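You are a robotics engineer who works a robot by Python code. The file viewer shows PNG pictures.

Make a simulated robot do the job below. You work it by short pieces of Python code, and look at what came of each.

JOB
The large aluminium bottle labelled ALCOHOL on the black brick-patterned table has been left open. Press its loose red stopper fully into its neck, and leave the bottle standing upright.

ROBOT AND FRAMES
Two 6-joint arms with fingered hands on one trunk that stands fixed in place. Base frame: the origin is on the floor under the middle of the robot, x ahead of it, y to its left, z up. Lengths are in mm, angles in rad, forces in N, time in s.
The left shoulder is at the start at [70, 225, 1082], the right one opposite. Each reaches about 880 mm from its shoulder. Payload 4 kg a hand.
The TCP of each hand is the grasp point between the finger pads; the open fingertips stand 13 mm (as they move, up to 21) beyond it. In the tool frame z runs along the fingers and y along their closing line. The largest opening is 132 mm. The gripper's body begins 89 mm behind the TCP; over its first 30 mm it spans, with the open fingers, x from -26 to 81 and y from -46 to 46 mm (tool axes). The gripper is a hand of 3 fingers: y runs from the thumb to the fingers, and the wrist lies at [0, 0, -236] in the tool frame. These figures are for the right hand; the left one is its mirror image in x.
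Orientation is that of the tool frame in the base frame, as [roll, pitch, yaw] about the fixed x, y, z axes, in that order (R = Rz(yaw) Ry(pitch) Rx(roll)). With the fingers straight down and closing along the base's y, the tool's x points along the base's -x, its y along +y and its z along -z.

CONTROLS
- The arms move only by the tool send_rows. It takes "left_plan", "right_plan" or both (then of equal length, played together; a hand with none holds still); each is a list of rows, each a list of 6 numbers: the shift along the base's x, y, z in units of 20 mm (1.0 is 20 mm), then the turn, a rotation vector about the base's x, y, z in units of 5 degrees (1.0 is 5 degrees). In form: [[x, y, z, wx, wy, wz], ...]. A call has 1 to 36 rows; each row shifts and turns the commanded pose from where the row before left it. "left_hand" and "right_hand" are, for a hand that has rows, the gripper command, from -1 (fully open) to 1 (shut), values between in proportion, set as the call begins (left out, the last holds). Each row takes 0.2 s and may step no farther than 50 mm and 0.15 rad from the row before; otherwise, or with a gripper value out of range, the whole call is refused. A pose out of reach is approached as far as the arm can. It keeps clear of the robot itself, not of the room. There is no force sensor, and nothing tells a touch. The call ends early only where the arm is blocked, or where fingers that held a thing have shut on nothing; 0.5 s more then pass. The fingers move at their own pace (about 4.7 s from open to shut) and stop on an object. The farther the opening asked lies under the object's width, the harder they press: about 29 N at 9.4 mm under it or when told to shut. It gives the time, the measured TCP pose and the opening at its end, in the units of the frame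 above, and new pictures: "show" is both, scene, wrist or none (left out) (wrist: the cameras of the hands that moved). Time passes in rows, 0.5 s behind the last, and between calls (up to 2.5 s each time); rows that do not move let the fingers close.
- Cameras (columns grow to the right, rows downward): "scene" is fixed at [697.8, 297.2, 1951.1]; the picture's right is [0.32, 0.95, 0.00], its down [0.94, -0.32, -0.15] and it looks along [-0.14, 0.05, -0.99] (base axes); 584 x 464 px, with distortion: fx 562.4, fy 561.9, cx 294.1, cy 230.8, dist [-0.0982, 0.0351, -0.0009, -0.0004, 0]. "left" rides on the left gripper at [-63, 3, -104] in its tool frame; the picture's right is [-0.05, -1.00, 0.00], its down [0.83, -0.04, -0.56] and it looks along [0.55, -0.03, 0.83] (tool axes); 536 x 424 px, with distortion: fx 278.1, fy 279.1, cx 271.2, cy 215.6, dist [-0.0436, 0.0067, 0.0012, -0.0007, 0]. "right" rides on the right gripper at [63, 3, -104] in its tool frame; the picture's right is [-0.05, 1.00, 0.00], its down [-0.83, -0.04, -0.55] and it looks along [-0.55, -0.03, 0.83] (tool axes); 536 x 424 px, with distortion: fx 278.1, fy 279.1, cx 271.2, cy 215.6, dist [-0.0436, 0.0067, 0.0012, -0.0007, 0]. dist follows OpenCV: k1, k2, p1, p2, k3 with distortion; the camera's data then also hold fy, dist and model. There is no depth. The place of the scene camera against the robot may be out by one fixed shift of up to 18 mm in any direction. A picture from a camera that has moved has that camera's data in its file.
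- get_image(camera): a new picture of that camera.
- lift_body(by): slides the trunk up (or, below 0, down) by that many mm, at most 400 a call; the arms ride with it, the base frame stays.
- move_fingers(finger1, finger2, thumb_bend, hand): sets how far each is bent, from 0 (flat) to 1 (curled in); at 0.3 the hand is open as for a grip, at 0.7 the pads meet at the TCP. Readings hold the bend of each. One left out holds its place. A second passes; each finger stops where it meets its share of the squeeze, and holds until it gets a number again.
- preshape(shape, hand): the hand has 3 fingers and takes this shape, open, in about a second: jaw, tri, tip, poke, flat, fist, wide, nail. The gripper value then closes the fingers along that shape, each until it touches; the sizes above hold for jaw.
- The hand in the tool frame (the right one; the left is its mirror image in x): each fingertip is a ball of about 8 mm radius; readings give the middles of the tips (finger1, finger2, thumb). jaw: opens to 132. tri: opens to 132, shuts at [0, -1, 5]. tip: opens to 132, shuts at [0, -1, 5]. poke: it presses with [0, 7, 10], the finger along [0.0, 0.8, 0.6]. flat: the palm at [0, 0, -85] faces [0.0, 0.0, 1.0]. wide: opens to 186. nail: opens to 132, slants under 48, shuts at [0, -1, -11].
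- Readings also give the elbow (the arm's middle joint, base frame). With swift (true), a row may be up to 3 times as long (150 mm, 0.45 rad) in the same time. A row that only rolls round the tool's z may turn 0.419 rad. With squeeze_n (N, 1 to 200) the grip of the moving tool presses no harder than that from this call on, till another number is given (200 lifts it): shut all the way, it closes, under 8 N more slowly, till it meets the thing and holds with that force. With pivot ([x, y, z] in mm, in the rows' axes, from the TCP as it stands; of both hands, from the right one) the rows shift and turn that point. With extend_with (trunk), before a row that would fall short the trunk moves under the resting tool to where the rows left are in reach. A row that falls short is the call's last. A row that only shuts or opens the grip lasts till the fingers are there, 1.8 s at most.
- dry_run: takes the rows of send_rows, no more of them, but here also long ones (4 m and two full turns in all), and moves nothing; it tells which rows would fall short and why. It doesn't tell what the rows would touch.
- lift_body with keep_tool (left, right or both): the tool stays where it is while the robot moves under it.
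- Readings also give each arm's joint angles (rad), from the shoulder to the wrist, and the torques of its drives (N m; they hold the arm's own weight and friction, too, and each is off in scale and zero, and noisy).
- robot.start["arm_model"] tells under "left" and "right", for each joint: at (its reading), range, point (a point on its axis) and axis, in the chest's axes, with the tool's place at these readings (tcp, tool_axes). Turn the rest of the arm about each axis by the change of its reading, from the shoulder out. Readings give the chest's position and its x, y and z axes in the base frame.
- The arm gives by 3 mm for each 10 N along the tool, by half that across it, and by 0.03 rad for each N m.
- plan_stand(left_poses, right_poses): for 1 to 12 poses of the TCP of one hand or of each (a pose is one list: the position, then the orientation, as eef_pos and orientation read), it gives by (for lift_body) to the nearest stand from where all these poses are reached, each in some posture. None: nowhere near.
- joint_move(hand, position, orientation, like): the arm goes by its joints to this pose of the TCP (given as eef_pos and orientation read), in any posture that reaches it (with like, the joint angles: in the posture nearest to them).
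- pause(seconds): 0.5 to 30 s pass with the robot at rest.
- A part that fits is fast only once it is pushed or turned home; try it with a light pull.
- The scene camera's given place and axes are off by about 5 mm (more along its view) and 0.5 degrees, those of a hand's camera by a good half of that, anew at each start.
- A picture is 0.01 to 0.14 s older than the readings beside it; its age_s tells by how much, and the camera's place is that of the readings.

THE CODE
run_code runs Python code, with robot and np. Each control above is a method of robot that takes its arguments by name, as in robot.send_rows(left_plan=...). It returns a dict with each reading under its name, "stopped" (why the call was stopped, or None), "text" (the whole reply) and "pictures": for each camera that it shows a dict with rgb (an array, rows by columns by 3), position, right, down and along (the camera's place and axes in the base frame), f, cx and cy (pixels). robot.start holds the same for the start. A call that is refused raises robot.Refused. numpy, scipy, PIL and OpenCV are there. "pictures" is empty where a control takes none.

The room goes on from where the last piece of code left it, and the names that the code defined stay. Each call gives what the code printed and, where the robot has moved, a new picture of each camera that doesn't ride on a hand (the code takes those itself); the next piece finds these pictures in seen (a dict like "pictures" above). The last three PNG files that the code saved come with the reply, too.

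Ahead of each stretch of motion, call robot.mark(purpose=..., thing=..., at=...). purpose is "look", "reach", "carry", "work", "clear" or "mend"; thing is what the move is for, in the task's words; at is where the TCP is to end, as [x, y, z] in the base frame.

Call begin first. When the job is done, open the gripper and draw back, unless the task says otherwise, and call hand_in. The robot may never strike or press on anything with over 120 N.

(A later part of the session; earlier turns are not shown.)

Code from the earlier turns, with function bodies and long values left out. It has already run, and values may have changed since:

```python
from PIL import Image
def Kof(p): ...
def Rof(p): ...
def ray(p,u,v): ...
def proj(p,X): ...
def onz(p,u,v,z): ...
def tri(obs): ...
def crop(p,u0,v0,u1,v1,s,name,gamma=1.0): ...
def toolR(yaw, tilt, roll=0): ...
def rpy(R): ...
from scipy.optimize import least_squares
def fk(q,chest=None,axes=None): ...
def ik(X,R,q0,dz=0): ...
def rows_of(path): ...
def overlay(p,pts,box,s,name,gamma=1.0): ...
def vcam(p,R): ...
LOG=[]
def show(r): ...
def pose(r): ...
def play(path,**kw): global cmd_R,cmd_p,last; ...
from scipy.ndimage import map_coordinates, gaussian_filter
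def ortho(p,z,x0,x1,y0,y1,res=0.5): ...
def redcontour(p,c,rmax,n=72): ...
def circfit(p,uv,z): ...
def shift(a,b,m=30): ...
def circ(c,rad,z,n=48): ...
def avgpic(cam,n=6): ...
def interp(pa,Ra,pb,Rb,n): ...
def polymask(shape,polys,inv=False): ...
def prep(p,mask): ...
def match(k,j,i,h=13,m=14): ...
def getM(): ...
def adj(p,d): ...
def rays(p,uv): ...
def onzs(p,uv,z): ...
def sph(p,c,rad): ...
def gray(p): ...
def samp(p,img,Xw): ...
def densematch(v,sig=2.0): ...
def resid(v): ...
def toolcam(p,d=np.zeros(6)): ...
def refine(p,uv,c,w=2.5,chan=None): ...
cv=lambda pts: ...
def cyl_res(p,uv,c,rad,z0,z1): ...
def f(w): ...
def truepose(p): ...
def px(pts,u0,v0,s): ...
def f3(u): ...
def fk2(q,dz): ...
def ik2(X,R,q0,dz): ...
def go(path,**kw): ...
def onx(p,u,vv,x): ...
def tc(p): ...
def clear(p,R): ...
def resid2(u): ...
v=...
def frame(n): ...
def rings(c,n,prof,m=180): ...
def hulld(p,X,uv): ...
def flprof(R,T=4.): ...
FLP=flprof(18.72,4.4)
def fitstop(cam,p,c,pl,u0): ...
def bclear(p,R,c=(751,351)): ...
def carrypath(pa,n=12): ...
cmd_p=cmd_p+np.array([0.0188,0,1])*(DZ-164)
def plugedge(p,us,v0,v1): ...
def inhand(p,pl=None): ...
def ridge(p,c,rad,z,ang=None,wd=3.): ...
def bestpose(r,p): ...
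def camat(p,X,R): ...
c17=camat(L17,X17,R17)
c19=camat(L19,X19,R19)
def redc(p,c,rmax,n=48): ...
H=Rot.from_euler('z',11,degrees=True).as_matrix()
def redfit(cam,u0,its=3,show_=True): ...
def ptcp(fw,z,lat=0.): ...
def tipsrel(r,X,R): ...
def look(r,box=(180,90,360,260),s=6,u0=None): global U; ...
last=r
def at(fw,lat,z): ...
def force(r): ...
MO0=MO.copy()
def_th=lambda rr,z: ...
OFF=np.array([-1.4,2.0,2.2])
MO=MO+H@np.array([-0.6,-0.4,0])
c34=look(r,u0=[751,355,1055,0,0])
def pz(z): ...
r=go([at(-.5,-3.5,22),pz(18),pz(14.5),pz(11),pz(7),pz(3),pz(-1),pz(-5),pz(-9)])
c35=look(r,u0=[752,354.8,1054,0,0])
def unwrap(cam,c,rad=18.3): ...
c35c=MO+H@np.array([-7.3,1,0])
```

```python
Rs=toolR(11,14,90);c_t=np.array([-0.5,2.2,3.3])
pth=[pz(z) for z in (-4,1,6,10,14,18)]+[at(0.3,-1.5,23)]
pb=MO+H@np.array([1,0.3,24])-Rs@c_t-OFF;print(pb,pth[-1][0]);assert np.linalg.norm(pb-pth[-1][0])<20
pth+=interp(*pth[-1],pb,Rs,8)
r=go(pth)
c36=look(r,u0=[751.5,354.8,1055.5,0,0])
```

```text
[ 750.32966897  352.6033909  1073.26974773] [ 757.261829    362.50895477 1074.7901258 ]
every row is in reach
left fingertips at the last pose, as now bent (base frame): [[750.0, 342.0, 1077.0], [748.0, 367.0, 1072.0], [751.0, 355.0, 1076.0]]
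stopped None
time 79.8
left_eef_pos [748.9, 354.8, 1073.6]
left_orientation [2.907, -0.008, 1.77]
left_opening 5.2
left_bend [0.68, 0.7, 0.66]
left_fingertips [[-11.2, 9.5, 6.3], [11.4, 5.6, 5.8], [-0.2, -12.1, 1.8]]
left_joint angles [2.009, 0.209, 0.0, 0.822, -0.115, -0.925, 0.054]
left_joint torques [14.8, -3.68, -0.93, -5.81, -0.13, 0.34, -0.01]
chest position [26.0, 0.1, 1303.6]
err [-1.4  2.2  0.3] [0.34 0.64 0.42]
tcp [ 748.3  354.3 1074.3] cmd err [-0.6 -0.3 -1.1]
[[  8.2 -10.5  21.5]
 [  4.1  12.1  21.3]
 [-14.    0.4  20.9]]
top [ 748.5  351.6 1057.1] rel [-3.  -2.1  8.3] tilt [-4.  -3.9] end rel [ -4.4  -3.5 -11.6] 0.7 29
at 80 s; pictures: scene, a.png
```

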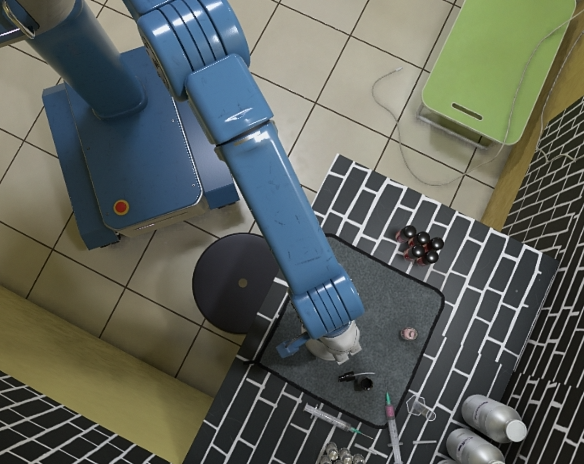

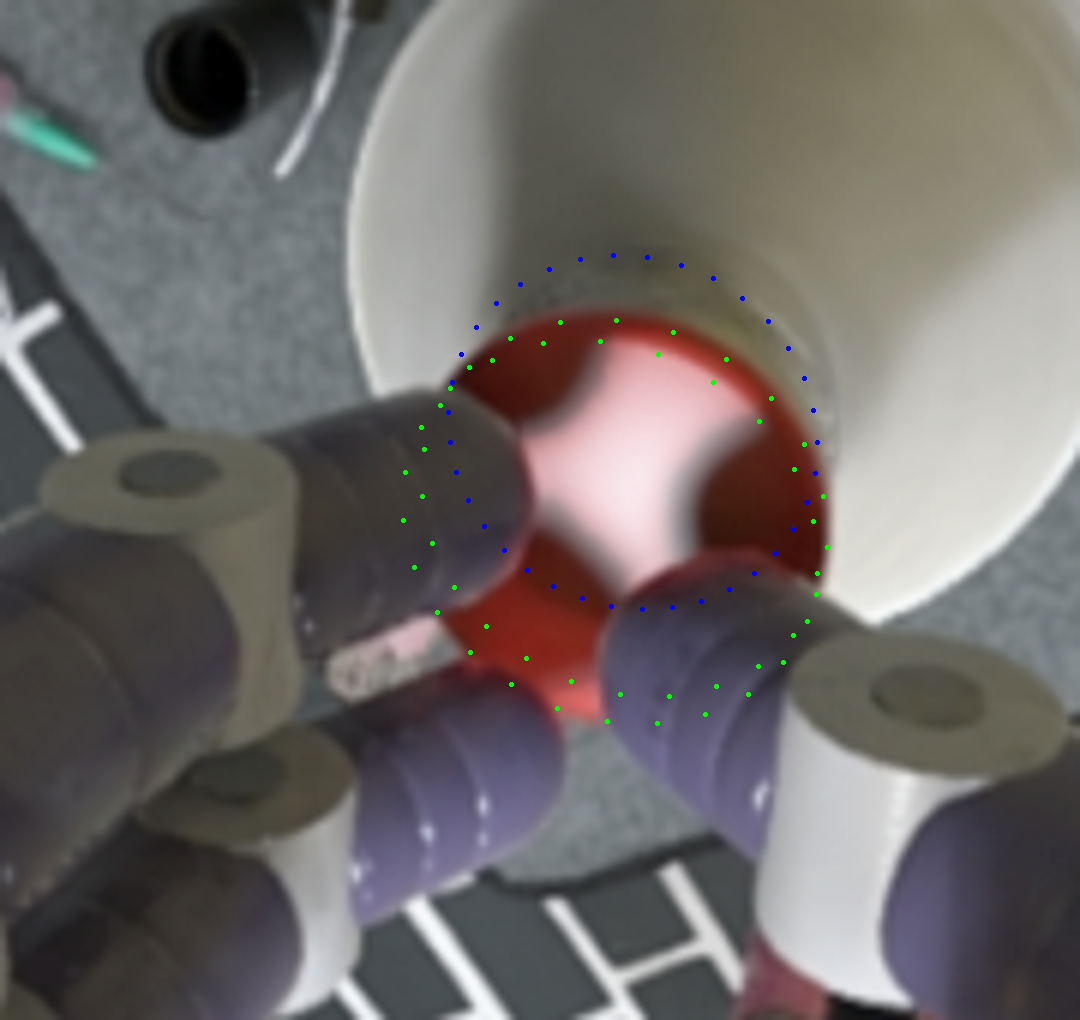

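```python
r=robot.move_fingers(finger1=0.7,finger2=0.7,thumb_bend=0.68,hand='left');show(r);last=r;LOG.append(r)
p=avgpic('left',3);X,R=bestpose(r,p);tr=tipsrel(r,X,R);print(tr)
base_cmd=cmd_p.copy();base_rel=np.average(tr,0,[1,1,1.5]);print(base_rel);tau0=np.array(last['left_joint torques']);Rq=Rs
assert np.ptp(tr[:,2])<2.5 and abs(base_rel[2]-22)<3
def pz(z): return at(-1.5-0.10*max(0,14-z),-0.6,z)
r=go([pz(z) for z in (18.5,15,11,7,3,-1,-5,-9)])
print('force',force(r));c37=look(r,u0=[750,353.5,1054,0,0])
```

```text
stopped None
time 80.8
left_eef_pos [748.9, 354.7, 1073.8]
left_orientation [2.904, -0.008, 1.766]
left_opening 9.9
left_bend [0.69, 0.7, 0.67]
left_fingertips [[-12.9, 9.0, 5.1], [11.4, 8.2, 5.5], [-0.2, -13.2, 4.1]]
left_joint angles [2.009, 0.209, 0.0, 0.822, -0.115, -0.925, 0.051]
left_joint torques [14.25, -3.01, -0.99, -5.92, -0.06, 0.33, 0.04]
chest position [26.0, 0.2, 1303.6]
[[  7.4 -12.3  22.7]
 [  6.6  12.   22.3]
 [-14.5   0.4  18.5]]
[-2.21428571  0.08571429 20.78571429]
Traceback (most recent call last):
  File "code69", line 5, in <module>
    assert np.ptp(tr[:,2])<2.5 and abs(base_rel[2]-22)<3
           ^^^^^^^^^^^^^^^^^^^^^^^^^^^^^^^^^^^^^^^^^^^^^
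AssertionError
at 81 s; pictures: scene
```

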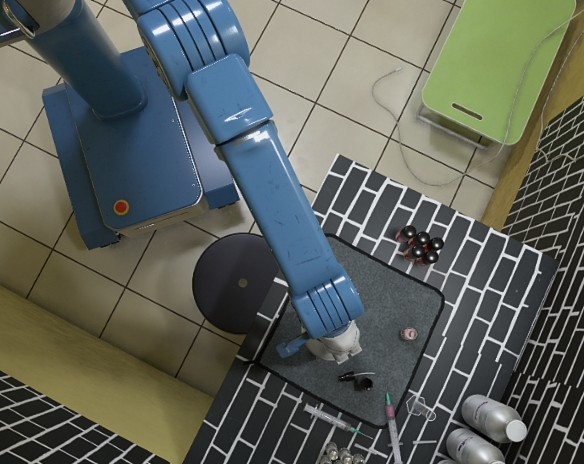

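```python
r=robot.move_fingers(thumb_bend=0.735,hand='left');show(r);last=r;LOG.append(r)
p=avgpic('left',3);X,R=bestpose(r,p);tr=tipsrel(r,X,R);print(tr);crop(p,180,90,360,260,6,'b.png',0.8)
base_cmd=cmd_p.copy();base_rel=np.average(tr,0,[1,1,1.5]);print(base_rel);tau0=np.array(last['left_joint torques']);Rq=Rs
assert np.ptp(tr[:,2])<3 and abs(base_rel[2]-22)<3
def pz(z): return at(-1.5-0.08*max(0,14-z),-0.6,z)
r=go([pz(z) for z in (18.5,15,11,7,3,-1,-5,-9)])
print('force',force(r));c37=look(r,u0=[750,353.5,1054,0,0])
```

```text
stopped None
time 81.7
left_eef_pos [748.9, 354.7, 1073.8]
left_orientation [2.904, -0.008, 1.766]
left_opening 2.3
left_bend [0.7, 0.7, 0.73]
left_fingertips [[-11.8, 8.3, 5.0], [11.4, 8.2, 5.5], [-0.1, -4.2, 2.4]]
left_joint angles [2.009, 0.209, 0.0, 0.822, -0.115, -0.925, 0.051]
left_joint torques [14.32, -3.16, -0.93, -5.92, -0.07, 0.31, 0.03]
chest position [26.0, 0.1, 1303.6]
[[  6.7 -11.2  22.6]
 [  6.6  12.   22.3]
 [ -6.1   0.5  22.3]]
[ 1.18571429  0.44285714 22.38571429]
every row is in reach
left fingertips at the last pose, as now bent (base frame): [[755.0, 342.0, 1040.0], [750.0, 366.0, 1041.0], [741.0, 352.0, 1040.0]]
stopped None
time 83.8
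left_eef_pos [749.7, 351.5, 1065.4]
left_orientation [2.872, -0.006, 1.766]
left_opening 1.0
left_bend [0.69, 0.7, 0.73]
left_fingertips [[-11.9, 8.9, 5.2], [11.9, 9.0, 4.8], [0.4, -1.8, 1.0]]
left_joint angles [1.995, 0.209, 0.0, 0.843, -0.113, -0.86, 0.054]
left_joint torques [2.88, -1.94, -0.93, 2.22, -0.08, -0.96, 0.03]
chest position [20.3, -1.5, 1303.9]
err [ 3.6  0.8 23.5] [ 0.62 -1.35  0.18]
force [ 4.5 -0.4 16.3]
tcp [ 750.6  352.3 1064.1] cmd err [ 5.9 -0.4 20. ]
[[  9.2 -13.6  12.6]
 [  9.1  10.2  13.1]
 [ -2.3  -1.4  13.8]]
top [ 755.6  355.8 1044.6] rel [ 4.9  0.7 -4.2] tilt [-8.1 -8.4] end rel [  2.1  -2.2 -23.8] 0.17 20
at 84 s; pictures: scene, b.png, a.png
```

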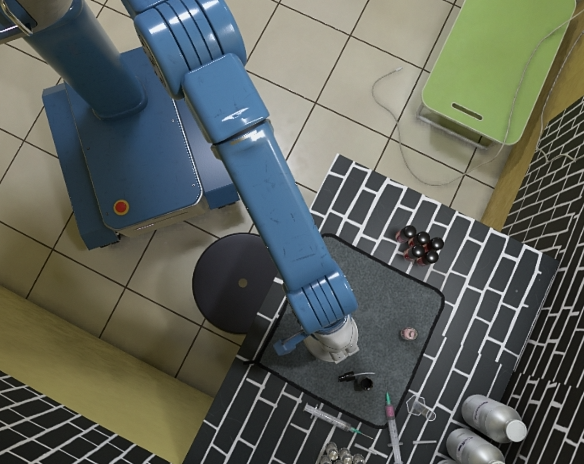

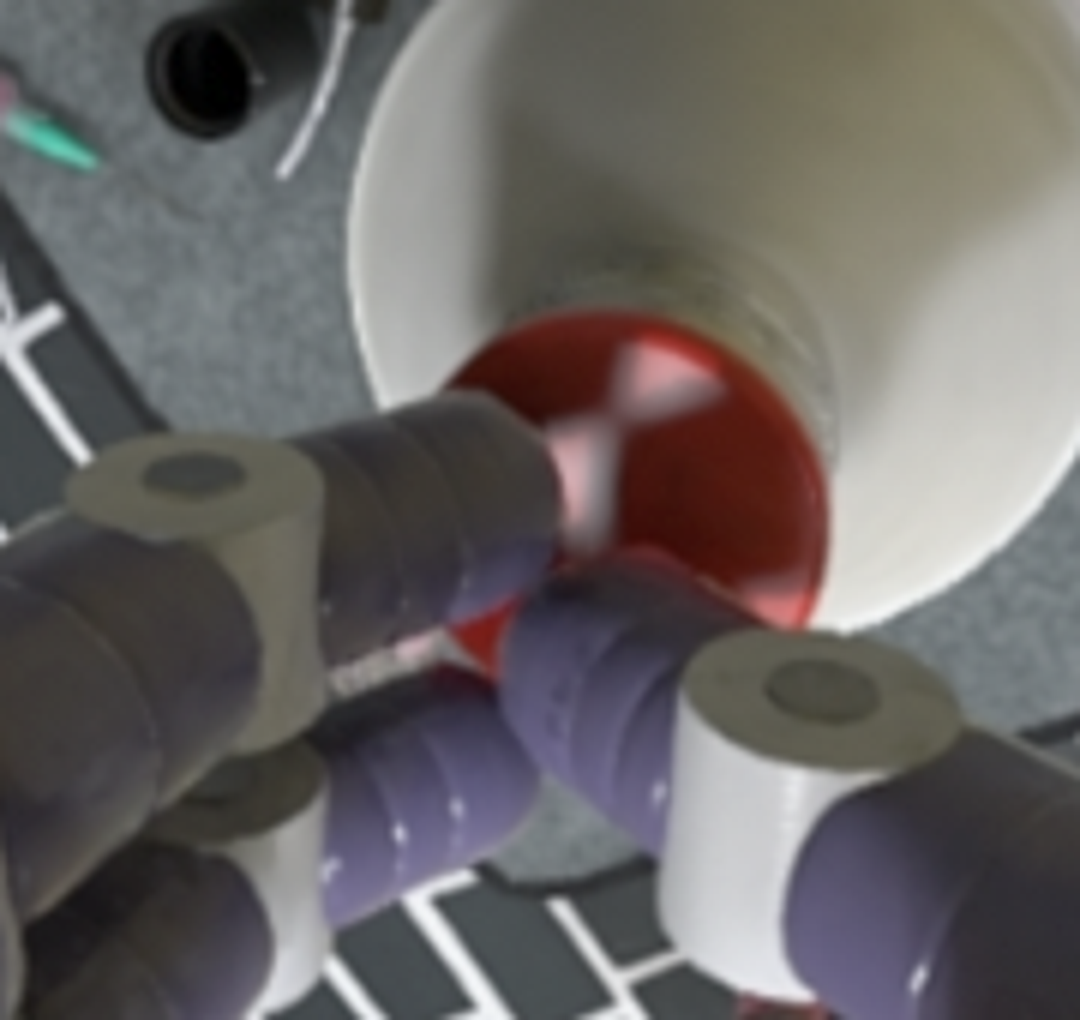

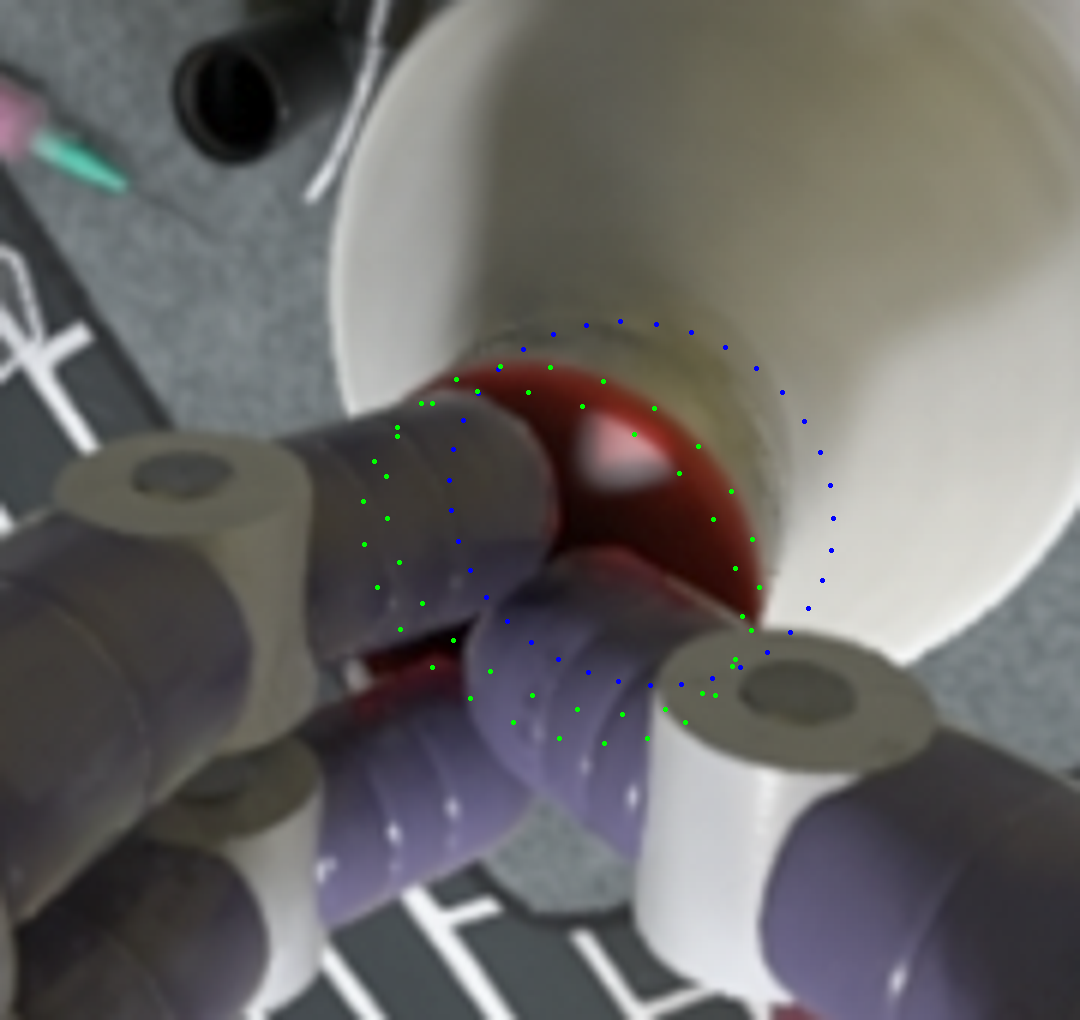

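```python
r=go([at(-6.5,-0.3,-10),at(-9,0,-13),at(-10,0,-17),at(-10.8,0,-21),at(-11.6,0,-25)])
print('force',force(r));c38=look(r,u0=[750,353.5,1054,0,0])
```

```text
every row is in reach
left fingertips at the last pose, as now bent (base frame): [[748.0, 341.0, 1025.0], [743.0, 365.0, 1025.0], [734.0, 351.0, 1026.0]]
stopped None
time 85.3
left_eef_pos [746.1, 351.6, 1064.1]
left_orientation [2.833, -0.008, 1.766]
left_opening 2.0
left_bend [0.7, 0.7, 0.73]
left_fingertips [[-12.2, 8.2, 3.9], [12.2, 7.7, 5.5], [-0.3, -2.7, -0.2]]
left_joint angles [2.025, 0.215, 0.0, 0.922, -0.131, -0.778, 0.068]
left_joint torques [-5.89, -0.71, -0.93, 8.33, 0.05, -3.21, 0.04]
chest position [17.0, -1.8, 1303.8]
err [ 8.2  1.9 38.2] [ 1.16 -3.52  0.17]
force [10.5 -1.2 27.3]
tcp [ 748.   352.6 1062. ] cmd err [11.5  0.9 33.9]
[[  5.8 -13.1  11.9]
 [  5.7  11.3  10.3]
 [ -5.9  -1.3  12.6]]
top [ 753.5  359.8 1032.8] rel [  3.5   5.  -16. ] tilt [-11.1 -15.2] end rel [ -0.3  -0.2 -34.9] 0.14 17
at 85 s; pictures: scene, a.png
```

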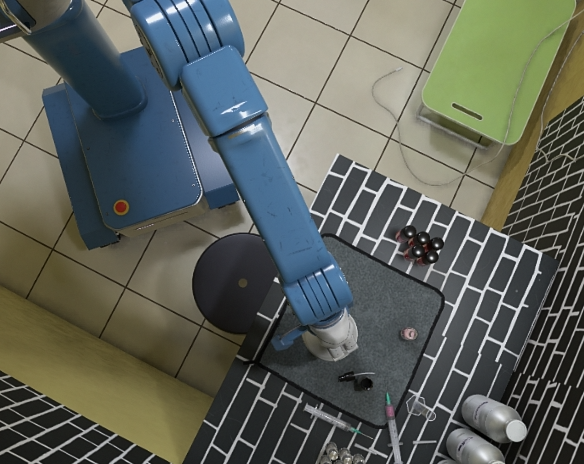

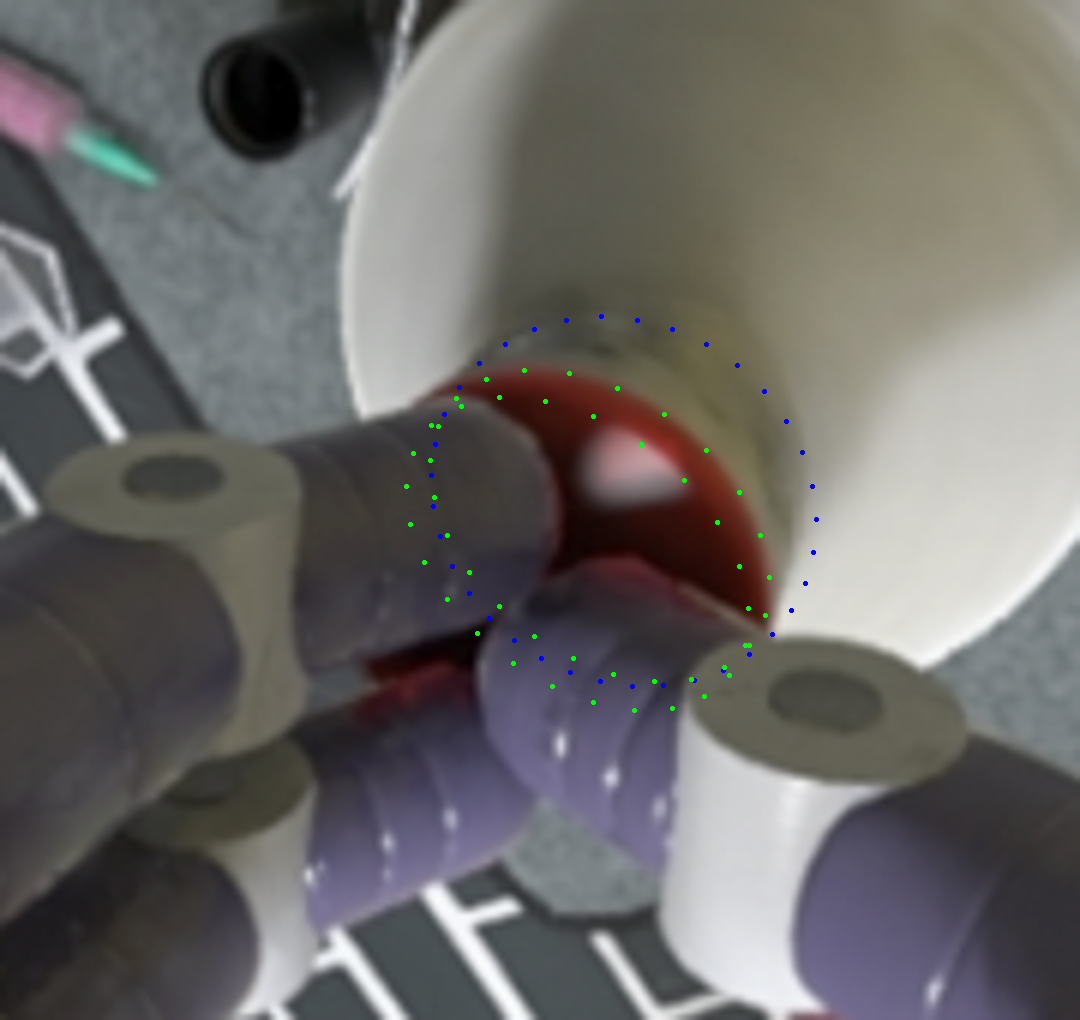

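```python
def centre(cam,c0,ztop,arc=60):
    a=cam['rgb'].astype(float);m=(a[...,0]-(a[...,1]+a[...,2])/2)/(a.sum(2)+40)
    c=np.array(c0[:2],float)
    for wd in (12,6,5):
        d=cam['position'][:2]-c;a0=np.arctan2(d[1],d[0]);uv=[]
        for t in a0+np.radians(np.linspace(*arc,25)):
            q=proj(cam,[c[0]+18.7*np.cos(t),c[1]+18.7*np.sin(t),ztop-3.6])[0];cc=proj(cam,[*c,ztop-2])[0];dd=(q-cc)/np.linalg.norm(q-cc)
            s=np.arange(-wd,wd,.1);pts=q+s[:,None]*dd;pr=map_coordinates(m,[pts[:,1],pts[:,0]],order=3);g=np.gradient(gaussian_filter(pr,6));uv.append(pts[g.argmin()])
        uv=np.array(uv);s=least_squares(lambda u:hulld(cam,rings(np.r_[u,ztop],[0,0,-1],FLP),uv),c,loss='soft_l1',f_scale=.3);c=s.x
    print(((np.r_[c,ztop]-MO)@H).round(1),np.std(s.fun).round(2));return c
def unwrap(cam,c,rad=18.3,arc=(-75,75)):
    d=cam['position'][:2]-c[:2];a0=np.arctan2(d[1],d[0]);A,Z=np.meshgrid(a0+np.radians(np.linspace(*arc,240)),MO[2]+np.arange(10,-26,-.05))
    W=np.dstack([c[0]+rad*np.cos(A),c[1]+rad*np.sin(A),Z]);im=samp(cam,cam['rgb'].astype(np.float32),W).astype(float)
    im=gaussian_filter(im,(2,8,0));m=im[220:450].mean((0,2))[None,:,None];im=np.clip((im/m-1)*400+128,0,255).astype(np.uint8)
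    for z in range(-25,10,5): im[int((10-z)/.05),:12]=255
    return im
p=avgpic('left',12);c38=camat(p,*bestpose(last,p))
Image.fromarray(np.hstack([unwrap(c19,MO0)]+[unwrap(cm,centre(cm,MO+H@[f,0,0],MO[2]+6.8,arc)) for cm,f,arc in [(c34,1,(-60,60)),(c36,-2,(-60,50)),(c37,4,(-45,40)),(c38,2,(-45,40))]])).save('a.png')
```

```text
[1.7 0.2 6.8] 0.35
[-2.4 -1.3  6.8] 0.34
[ 3.9 -2.6  6.8] 0.29
[ 0.7 -2.2  6.8] 0.33
at 85 s; pictures: a.png
```

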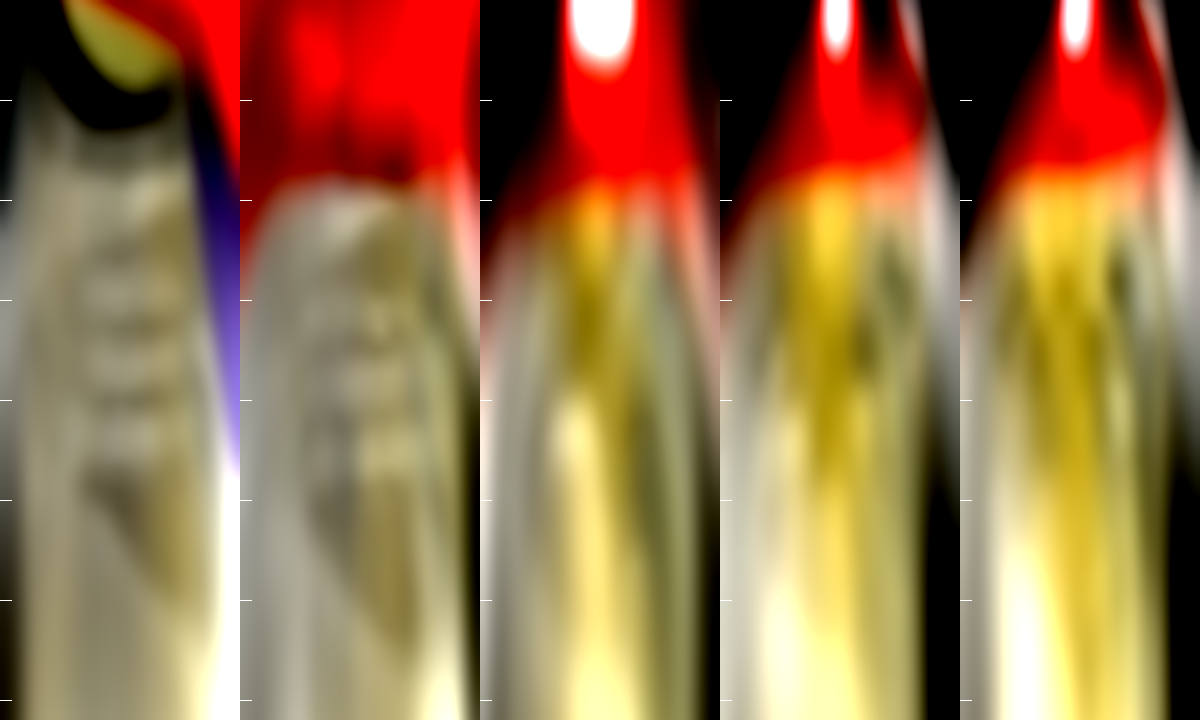

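```python
r=go([at(-14,0.3,-29),at(-15.8,.4,-33.5),at(-17.5,.5,-38),at(-19,.5,-42)])
print('force',force(r));c39=look(r,u0=[750,353.5,1054,0,0]);crop(c39,180,90,360,260,6,'b.png',0.8)
centre(c39,MO,MO[2]+6.8,(-45,40))
if r['stopped'] is None:
    robot.mark(purpose='clear',thing='red stopper',at=[680,338,1060])
    r=go([at(f,l,z) for f,l,z in [(-16.5,.4,-35),(-13,.2,-26),(-10.2,0,-17),(-7.5,-.2,-8),(-5,-.4,0),(-3,-.6,7),(-1.8,-.6,12),(-1.5,-.6,18),(-1.5,-.6,28)]])
    c40=look(r,u0=[749,352.5,1054,0,0])
```

```text
every row is in reach
left fingertips at the last pose, as now bent (base frame): [[739.0, 340.0, 1007.0], [735.0, 364.0, 1008.0], [725.0, 350.0, 1010.0]]
stopped stopped in row 4 (left hand): the arm was blocked; the commanded pose is now the measured one
time 87.1
left_eef_pos [761.5, 355.3, 1068.1]
left_orientation [2.788, -0.002, 1.77]
left_opening 0.0
left_bend [0.71, 0.71, 0.73]
left_fingertips [[-12.4, 4.3, 6.4], [11.8, 3.7, 6.4], [0.0, -4.3, 2.1]]
left_joint angles [2.059, 0.218, 0.0, 0.963, -0.145, -0.716, 0.079]
left_joint torques [6.14, -2.6, -0.96, 0.08, -0.1, -0.61, 0.1]
chest position [27.3, 0.2, 1302.8]
err [31.   6.5 59.2] [ 1.33 -6.12  0.41]
force [ 2.9  0.5 11.7]
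tcp [ 758.6  355.2 1068.7] cmd err [29.5  4.4 57.6]
[[ 14.  -12.8  15.3]
 [ 13.3  11.4  15.2]
 [  4.4  -0.5  16.4]]
matmul: Input operand 1 has a mismatch in its core dimension 0, with gufunc signature (n?,k),(k,m?)->(n?,m?) (size 2 is different from 0)
[9.8 0.5 6.8] 0.76
at 88 s; pictures: scene, a.png, b.png
```

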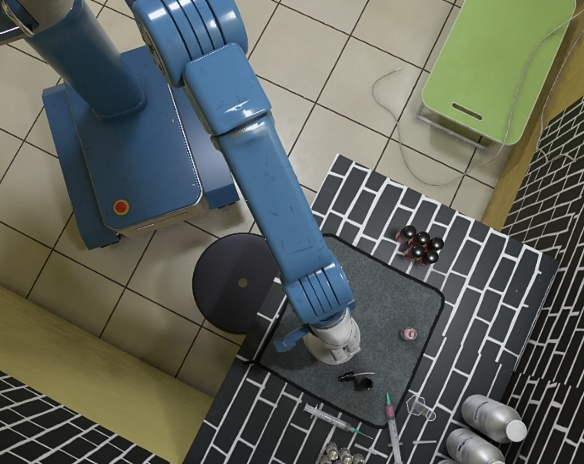

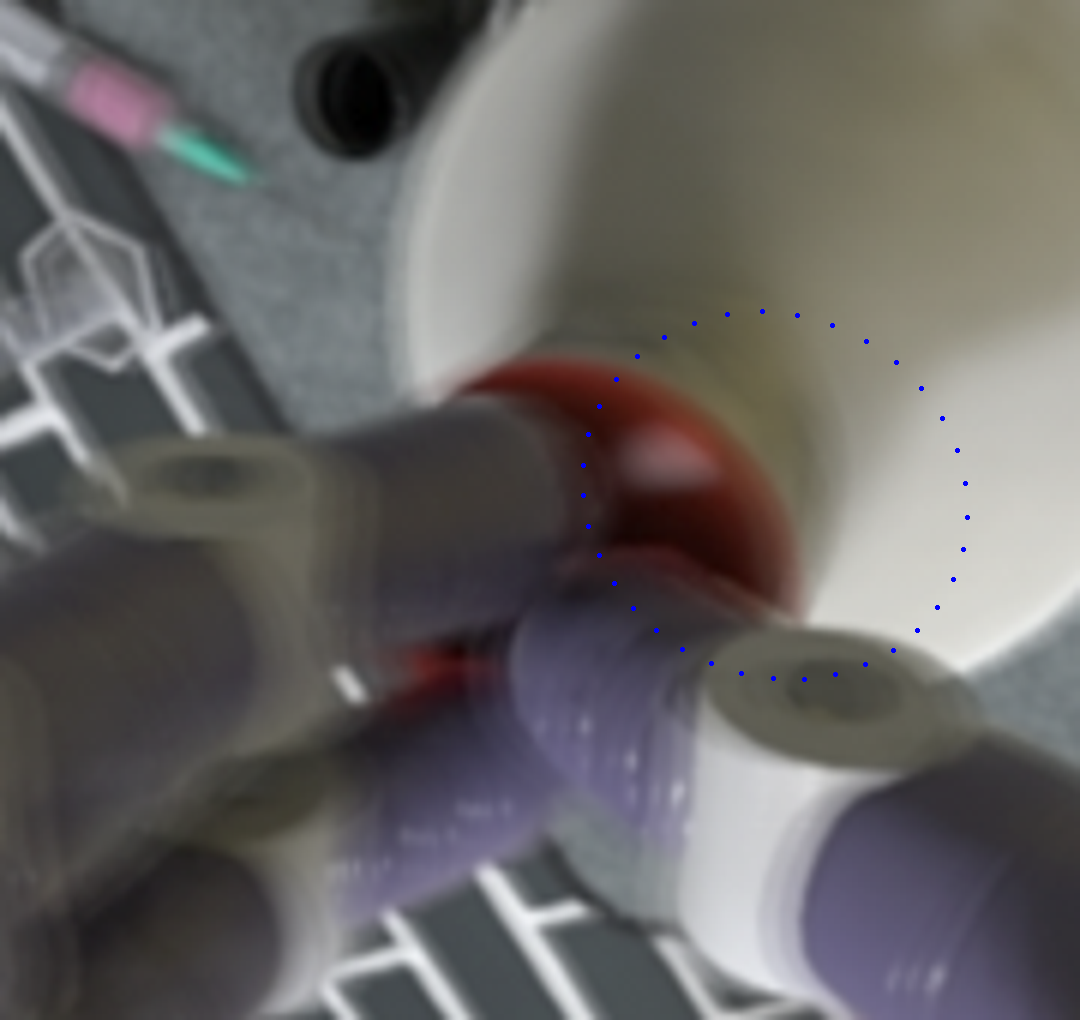

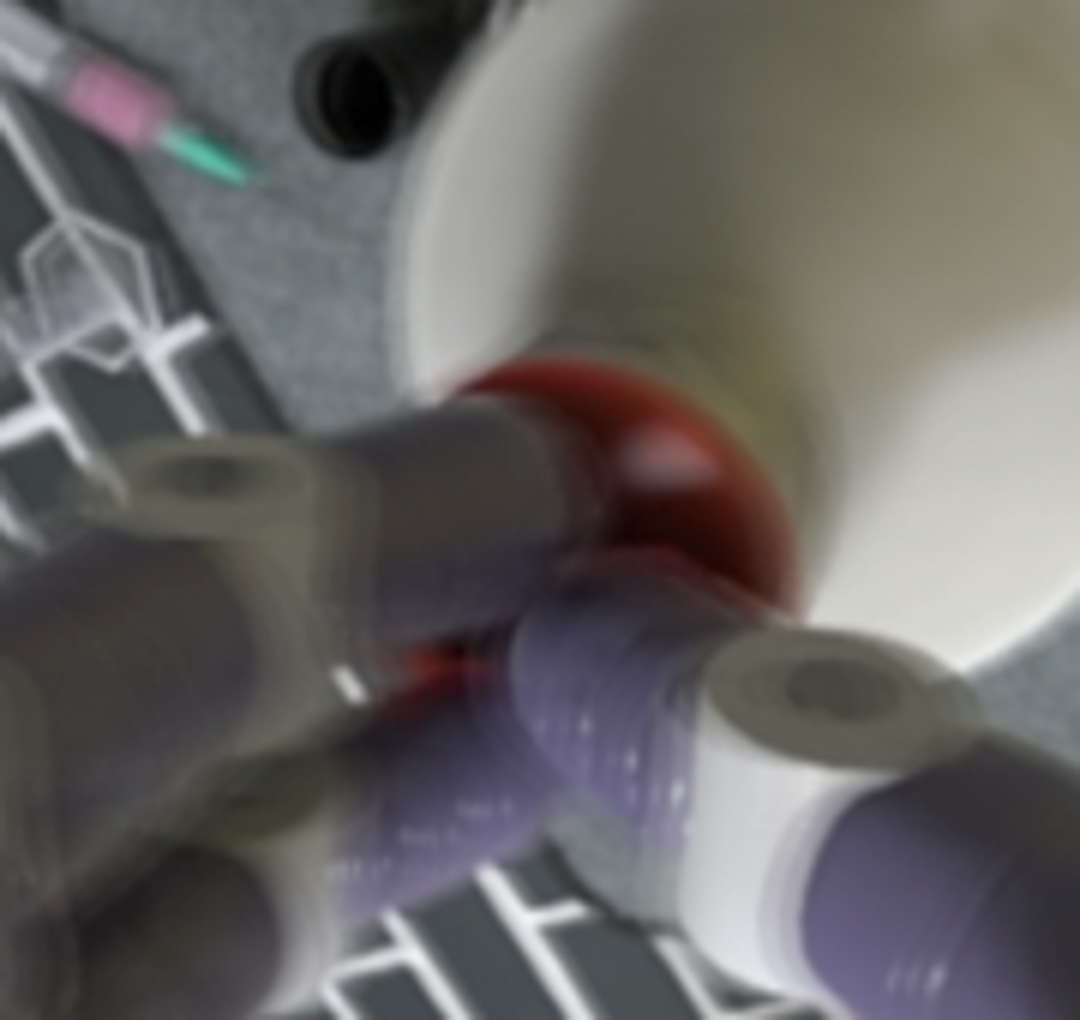

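```python
p=avgpic('left',3);X,R=truepose(p);print(X,rpy(R));c40=camat(p,X,R)
overlay(c40,[(circ(MO,18.2,MO[2]-18,36),'blue'),(circ(MO,47,802,60),'red'),(circ(MO,47,998,60),'lime')],(130,20,480,300),3,'a.png',0.8)
c=centre(c40,MO+H@[9,0,0],MO[2]+6.8,(-45,40))
```

```text
[ 752.95482603  352.58476869 1065.57424305] [ 2.79650254 -0.0024993   1.76923312]
[ 3.7 -2.7  6.8] 0.31
at 88 s; pictures: a.png
```

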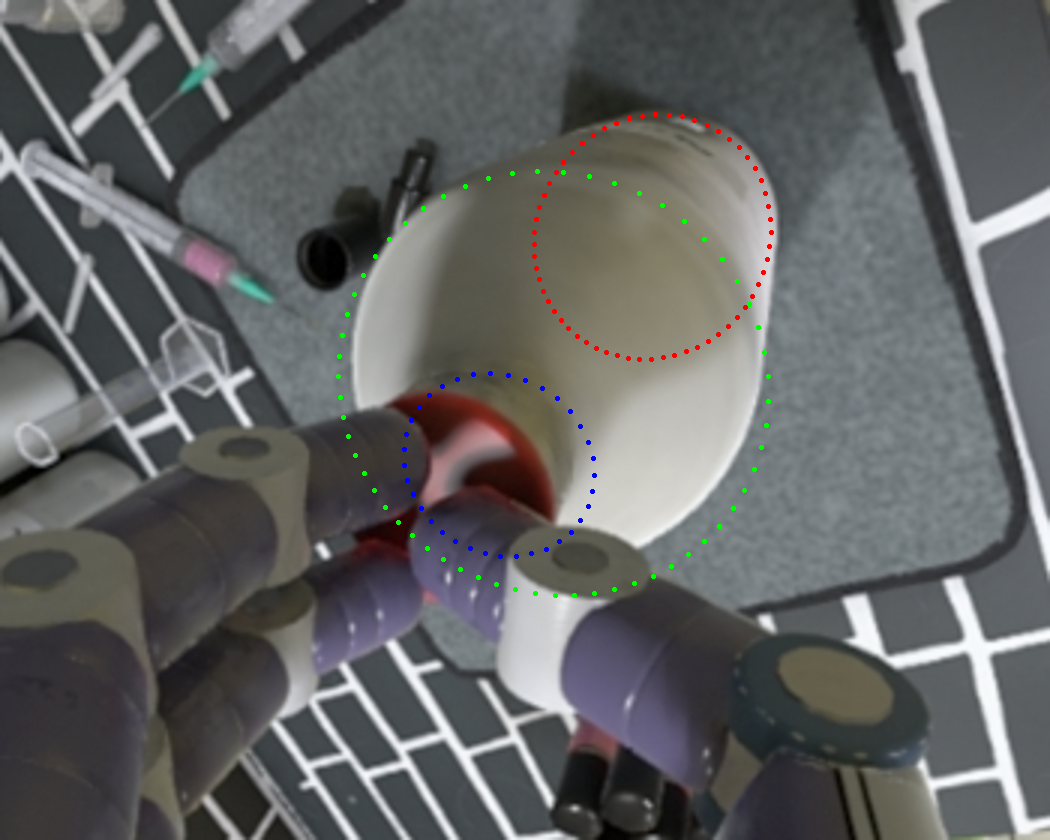

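```python
cmd_p,cmd_R=X-OFF,R.copy()
robot.mark(purpose='work',thing='red stopper',at=[748,352,1058])
pa=cmd_p.copy()
r=go([(pa+H@np.array(d),cmd_R) for d in [(-2.5,.5,.5),(-4.5,1,2),(-5,1,6),(-5,1,13)]])
Rk=toolR(11,12,180);MO1=MO+H@np.array([-1,-0.6,0])
pb=MO1+[0,0,24]-Rk@np.array([-1,-0.3,5])-OFF;print(pb,cmd_p);assert np.linalg.norm(pb-cmd_p)<15
r=go(interp(cmd_p,cmd_R,pb,Rk,12),left_hand=0.2)
c41=look(r,u0=[750,353,1054,0,0])
```

```text
every row is in reach
left fingertips at the last pose, as now bent (base frame): [[759.0, 344.0, 1066.0], [754.0, 368.0, 1067.0], [743.0, 353.0, 1066.0]]
stopped None
time 90.4
left_eef_pos [747.7, 353.2, 1069.7]
left_orientation [2.805, -0.007, 1.768]
left_opening 6.8
left_bend [0.7, 0.7, 0.67]
left_fingertips [[-13.0, 8.4, 5.6], [12.7, 7.8, 5.7], [-0.3, -9.6, 0.9]]
left_joint angles [2.086, 0.22, 0.0, 1.018, -0.162, -0.707, 0.089]
left_joint torques [12.95, -2.81, -0.86, -5.17, -0.07, 0.32, 0.04]
chest position [23.4, -0.2, 1304.4]
err [-1.6  2.6 -6.7] [ 0.16  0.53 -0.07]
[ 751.50961285  351.10093037 1075.69864969] [ 749.25588112  350.6123509  1076.37424305]
every row is in reach
left fingertips at the last pose, as now bent (base frame): [[741.0, 344.0, 1060.0], [764.0, 349.0, 1065.0], [749.0, 364.0, 1066.0]]
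stopped None
time 93.3
left_eef_pos [750.0, 352.7, 1070.1]
left_orientation [-3.124, -0.203, 0.187]
left_opening 59.0
left_bend [0.54, 0.54, 0.51]
left_fingertips [[-11.5, 34.3, 5.4], [12.4, 34.4, 4.3], [0.1, -40.5, 5.7]]
left_joint angles [1.946, 0.201, 0.0, 0.71, -0.099, -1.009, -1.532]
left_joint torques [11.66, -2.2, -0.91, -3.95, 0.06, 0.13, 0.03]
chest position [23.3, -0.6, 1304.3]
err [-1.5  1.6 -5.6] [ 0.9   0.55 -0.08]
tcp [ 750.2  353.5 1069.9] cmd err [ 0.1  0.4 -8. ]
[[-11.1 -34.7  13. ]
 [ 12.  -34.9  18.8]
 [  0.3  40.   16.2]]
top [ 745.4  350.5 1050.9] rel [-6.2 -2.5  2.1] tilt [7.2 5.9] end rel [ -3.7  -0.5 -17.6] 0.0 2
at 94 s; pictures: scene, a.png
```

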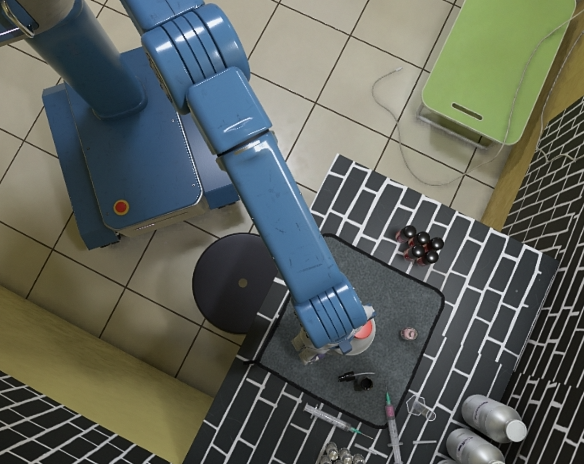

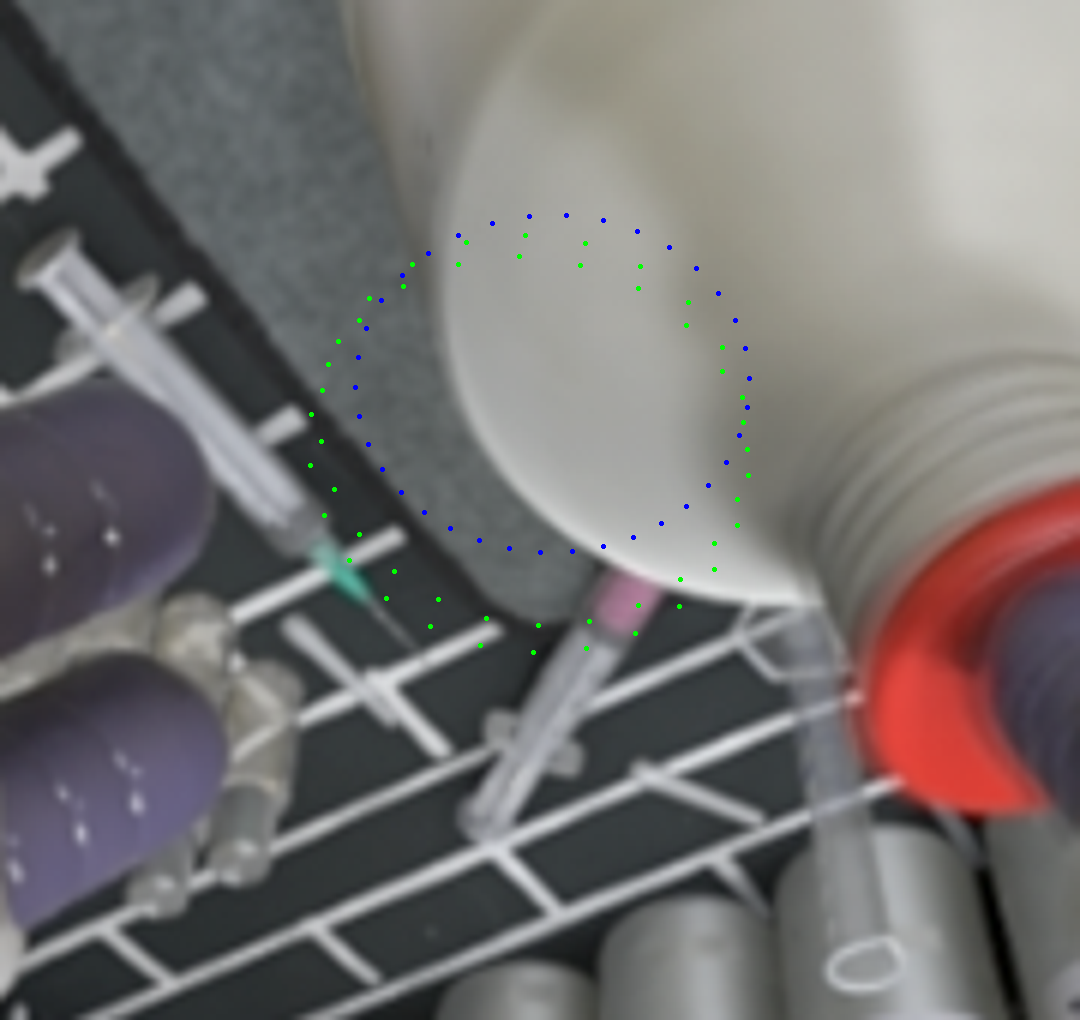

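```python
p=robot.get_image(camera='left')['pictures']['left'];X,R=bestpose(last,p);c42=camat(p,X,R);print(truepose(p)[0])
overlay(c42,[(circ(MO,47,802,60),'red'),(circ(MO+H@[0,41,0],18.7,MO[2]+7,40),'lime')],(130,20,480,300),3,'a.png',0.8)
s=robot.get_image(camera='scene')['pictures']['scene'];s=adj(s,v[:6]);crop(s,290,290,400,390,8,'b.png',0.8)
print((onz(s,364,330,1057)-MO)@H)
```

```text
[ 750.56749919  354.1540646  1070.36338899]
[17.43064315 43.47231359  8.2       ]
at 94 s; pictures: a.png, b.png
```

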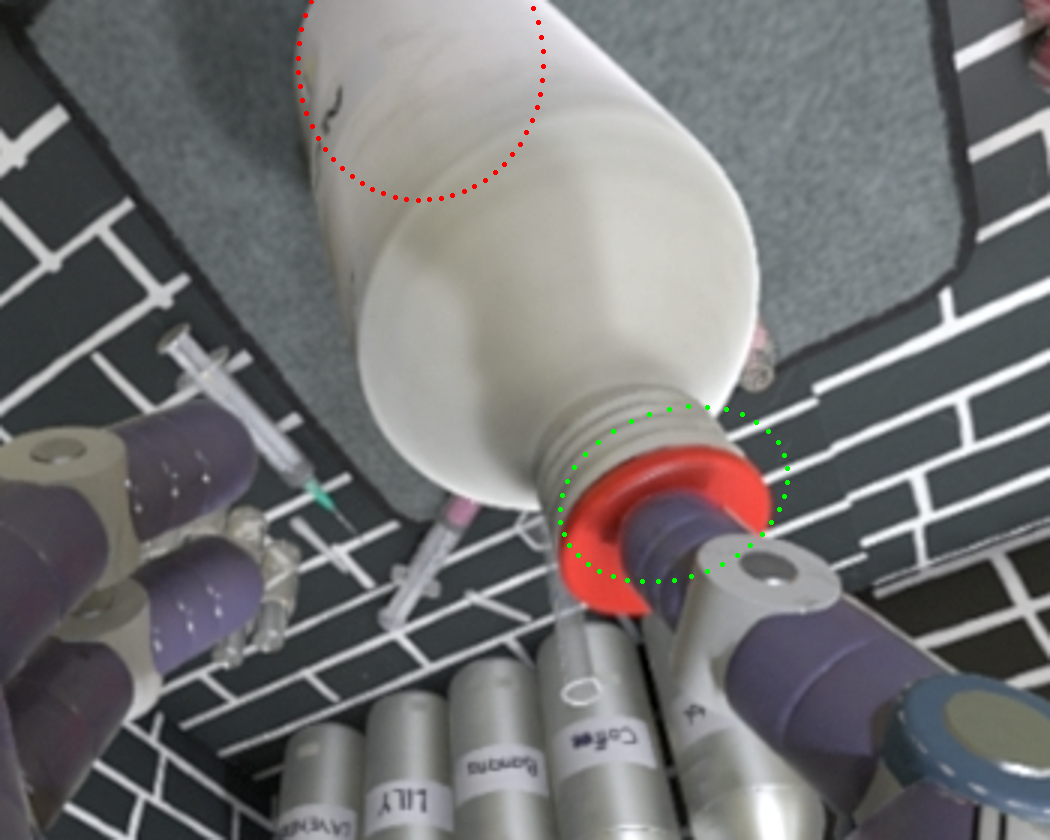

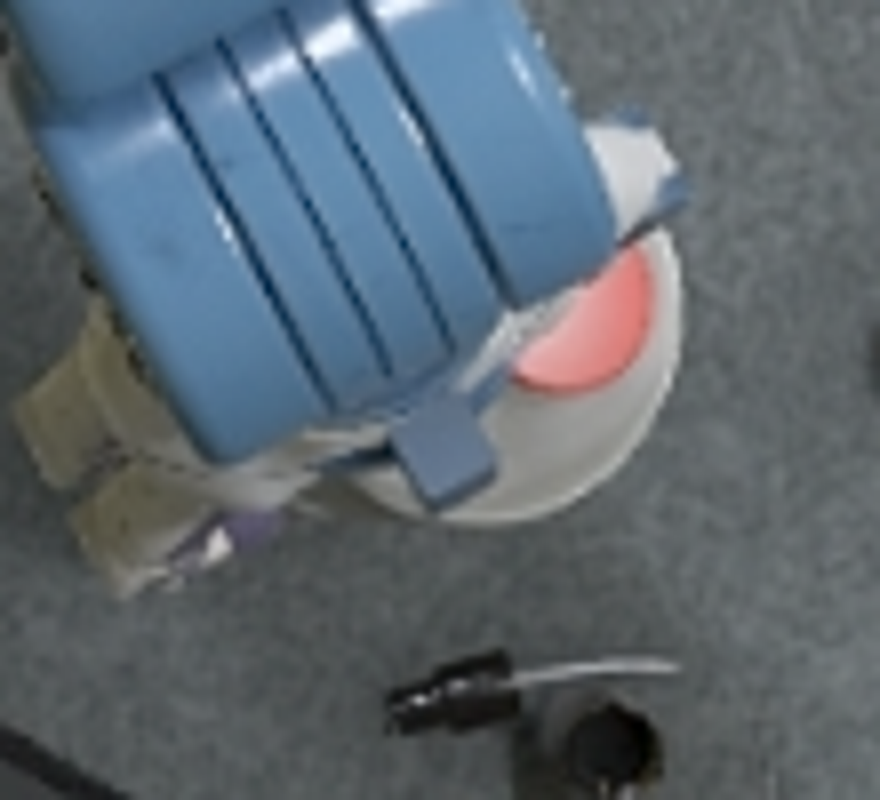

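```python
robot.mark(purpose='mend',thing='aluminium bottle',at=[748,312,1068])
pa=cmd_p.copy();n=12;pth=[]
for i in range(1,n+1):
    s=i/n;a=s*s*(3-2*s);pth.append((pa+H@np.array([-10.5*a,-38*a,-1.5*a*a]),cmd_R))
r=go(pth)
p=avgpic('left',3);X,R=bestpose(r,p);c43=camat(p,X,R);print(X,tipsrel(r,X,R))
overlay(c43,[(circ(MO,47,802,60),'red'),(circ(MO,18.7,MO[2]+5,40),'lime')],(180,0,530,280),3,'a.png',0.8)
s=adj(r['pictures']['scene'],v[:6]);overlay(s,[(circ(MO,18.7,MO[2]+5,24),'lime'),(circ(MO,46,990,36),'cyan')],(280,285,390,385),8,'b.png',0.8)
```

```text
every row is in reach
left fingertips at the last pose, as now bent (base frame): [[743.0, 280.0, 1058.0], [766.0, 284.0, 1063.0], [740.0, 352.0, 1062.0]]
stopped None
time 96.7
left_eef_pos [747.2, 315.2, 1068.6]
left_orientation [-3.134, -0.206, 0.186]
left_opening 53.2
left_bend [0.54, 0.54, 0.54]
left_fingertips [[-11.5, 34.3, 5.4], [12.4, 34.4, 4.3], [0.0, -36.4, 4.5]]
left_joint angles [1.993, 0.141, 0.0, 0.815, -0.093, -0.953, -1.473]
left_joint torques [12.04, -2.2, -0.96, -4.08, 0.01, -0.05, 0.11]
chest position [23.2, -0.5, 1304.4]
err [-1.3  3.4 -5.6] [ 0.38  0.27 -0.25]
[ 746.9818734   314.87327023 1068.42493277] [[-21.7 -72.   11.7]
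 [  1.5 -72.3  17.6]
 [-10.4  -1.4  15.6]]
at 97 s; pictures: scene, a.png, b.png
```

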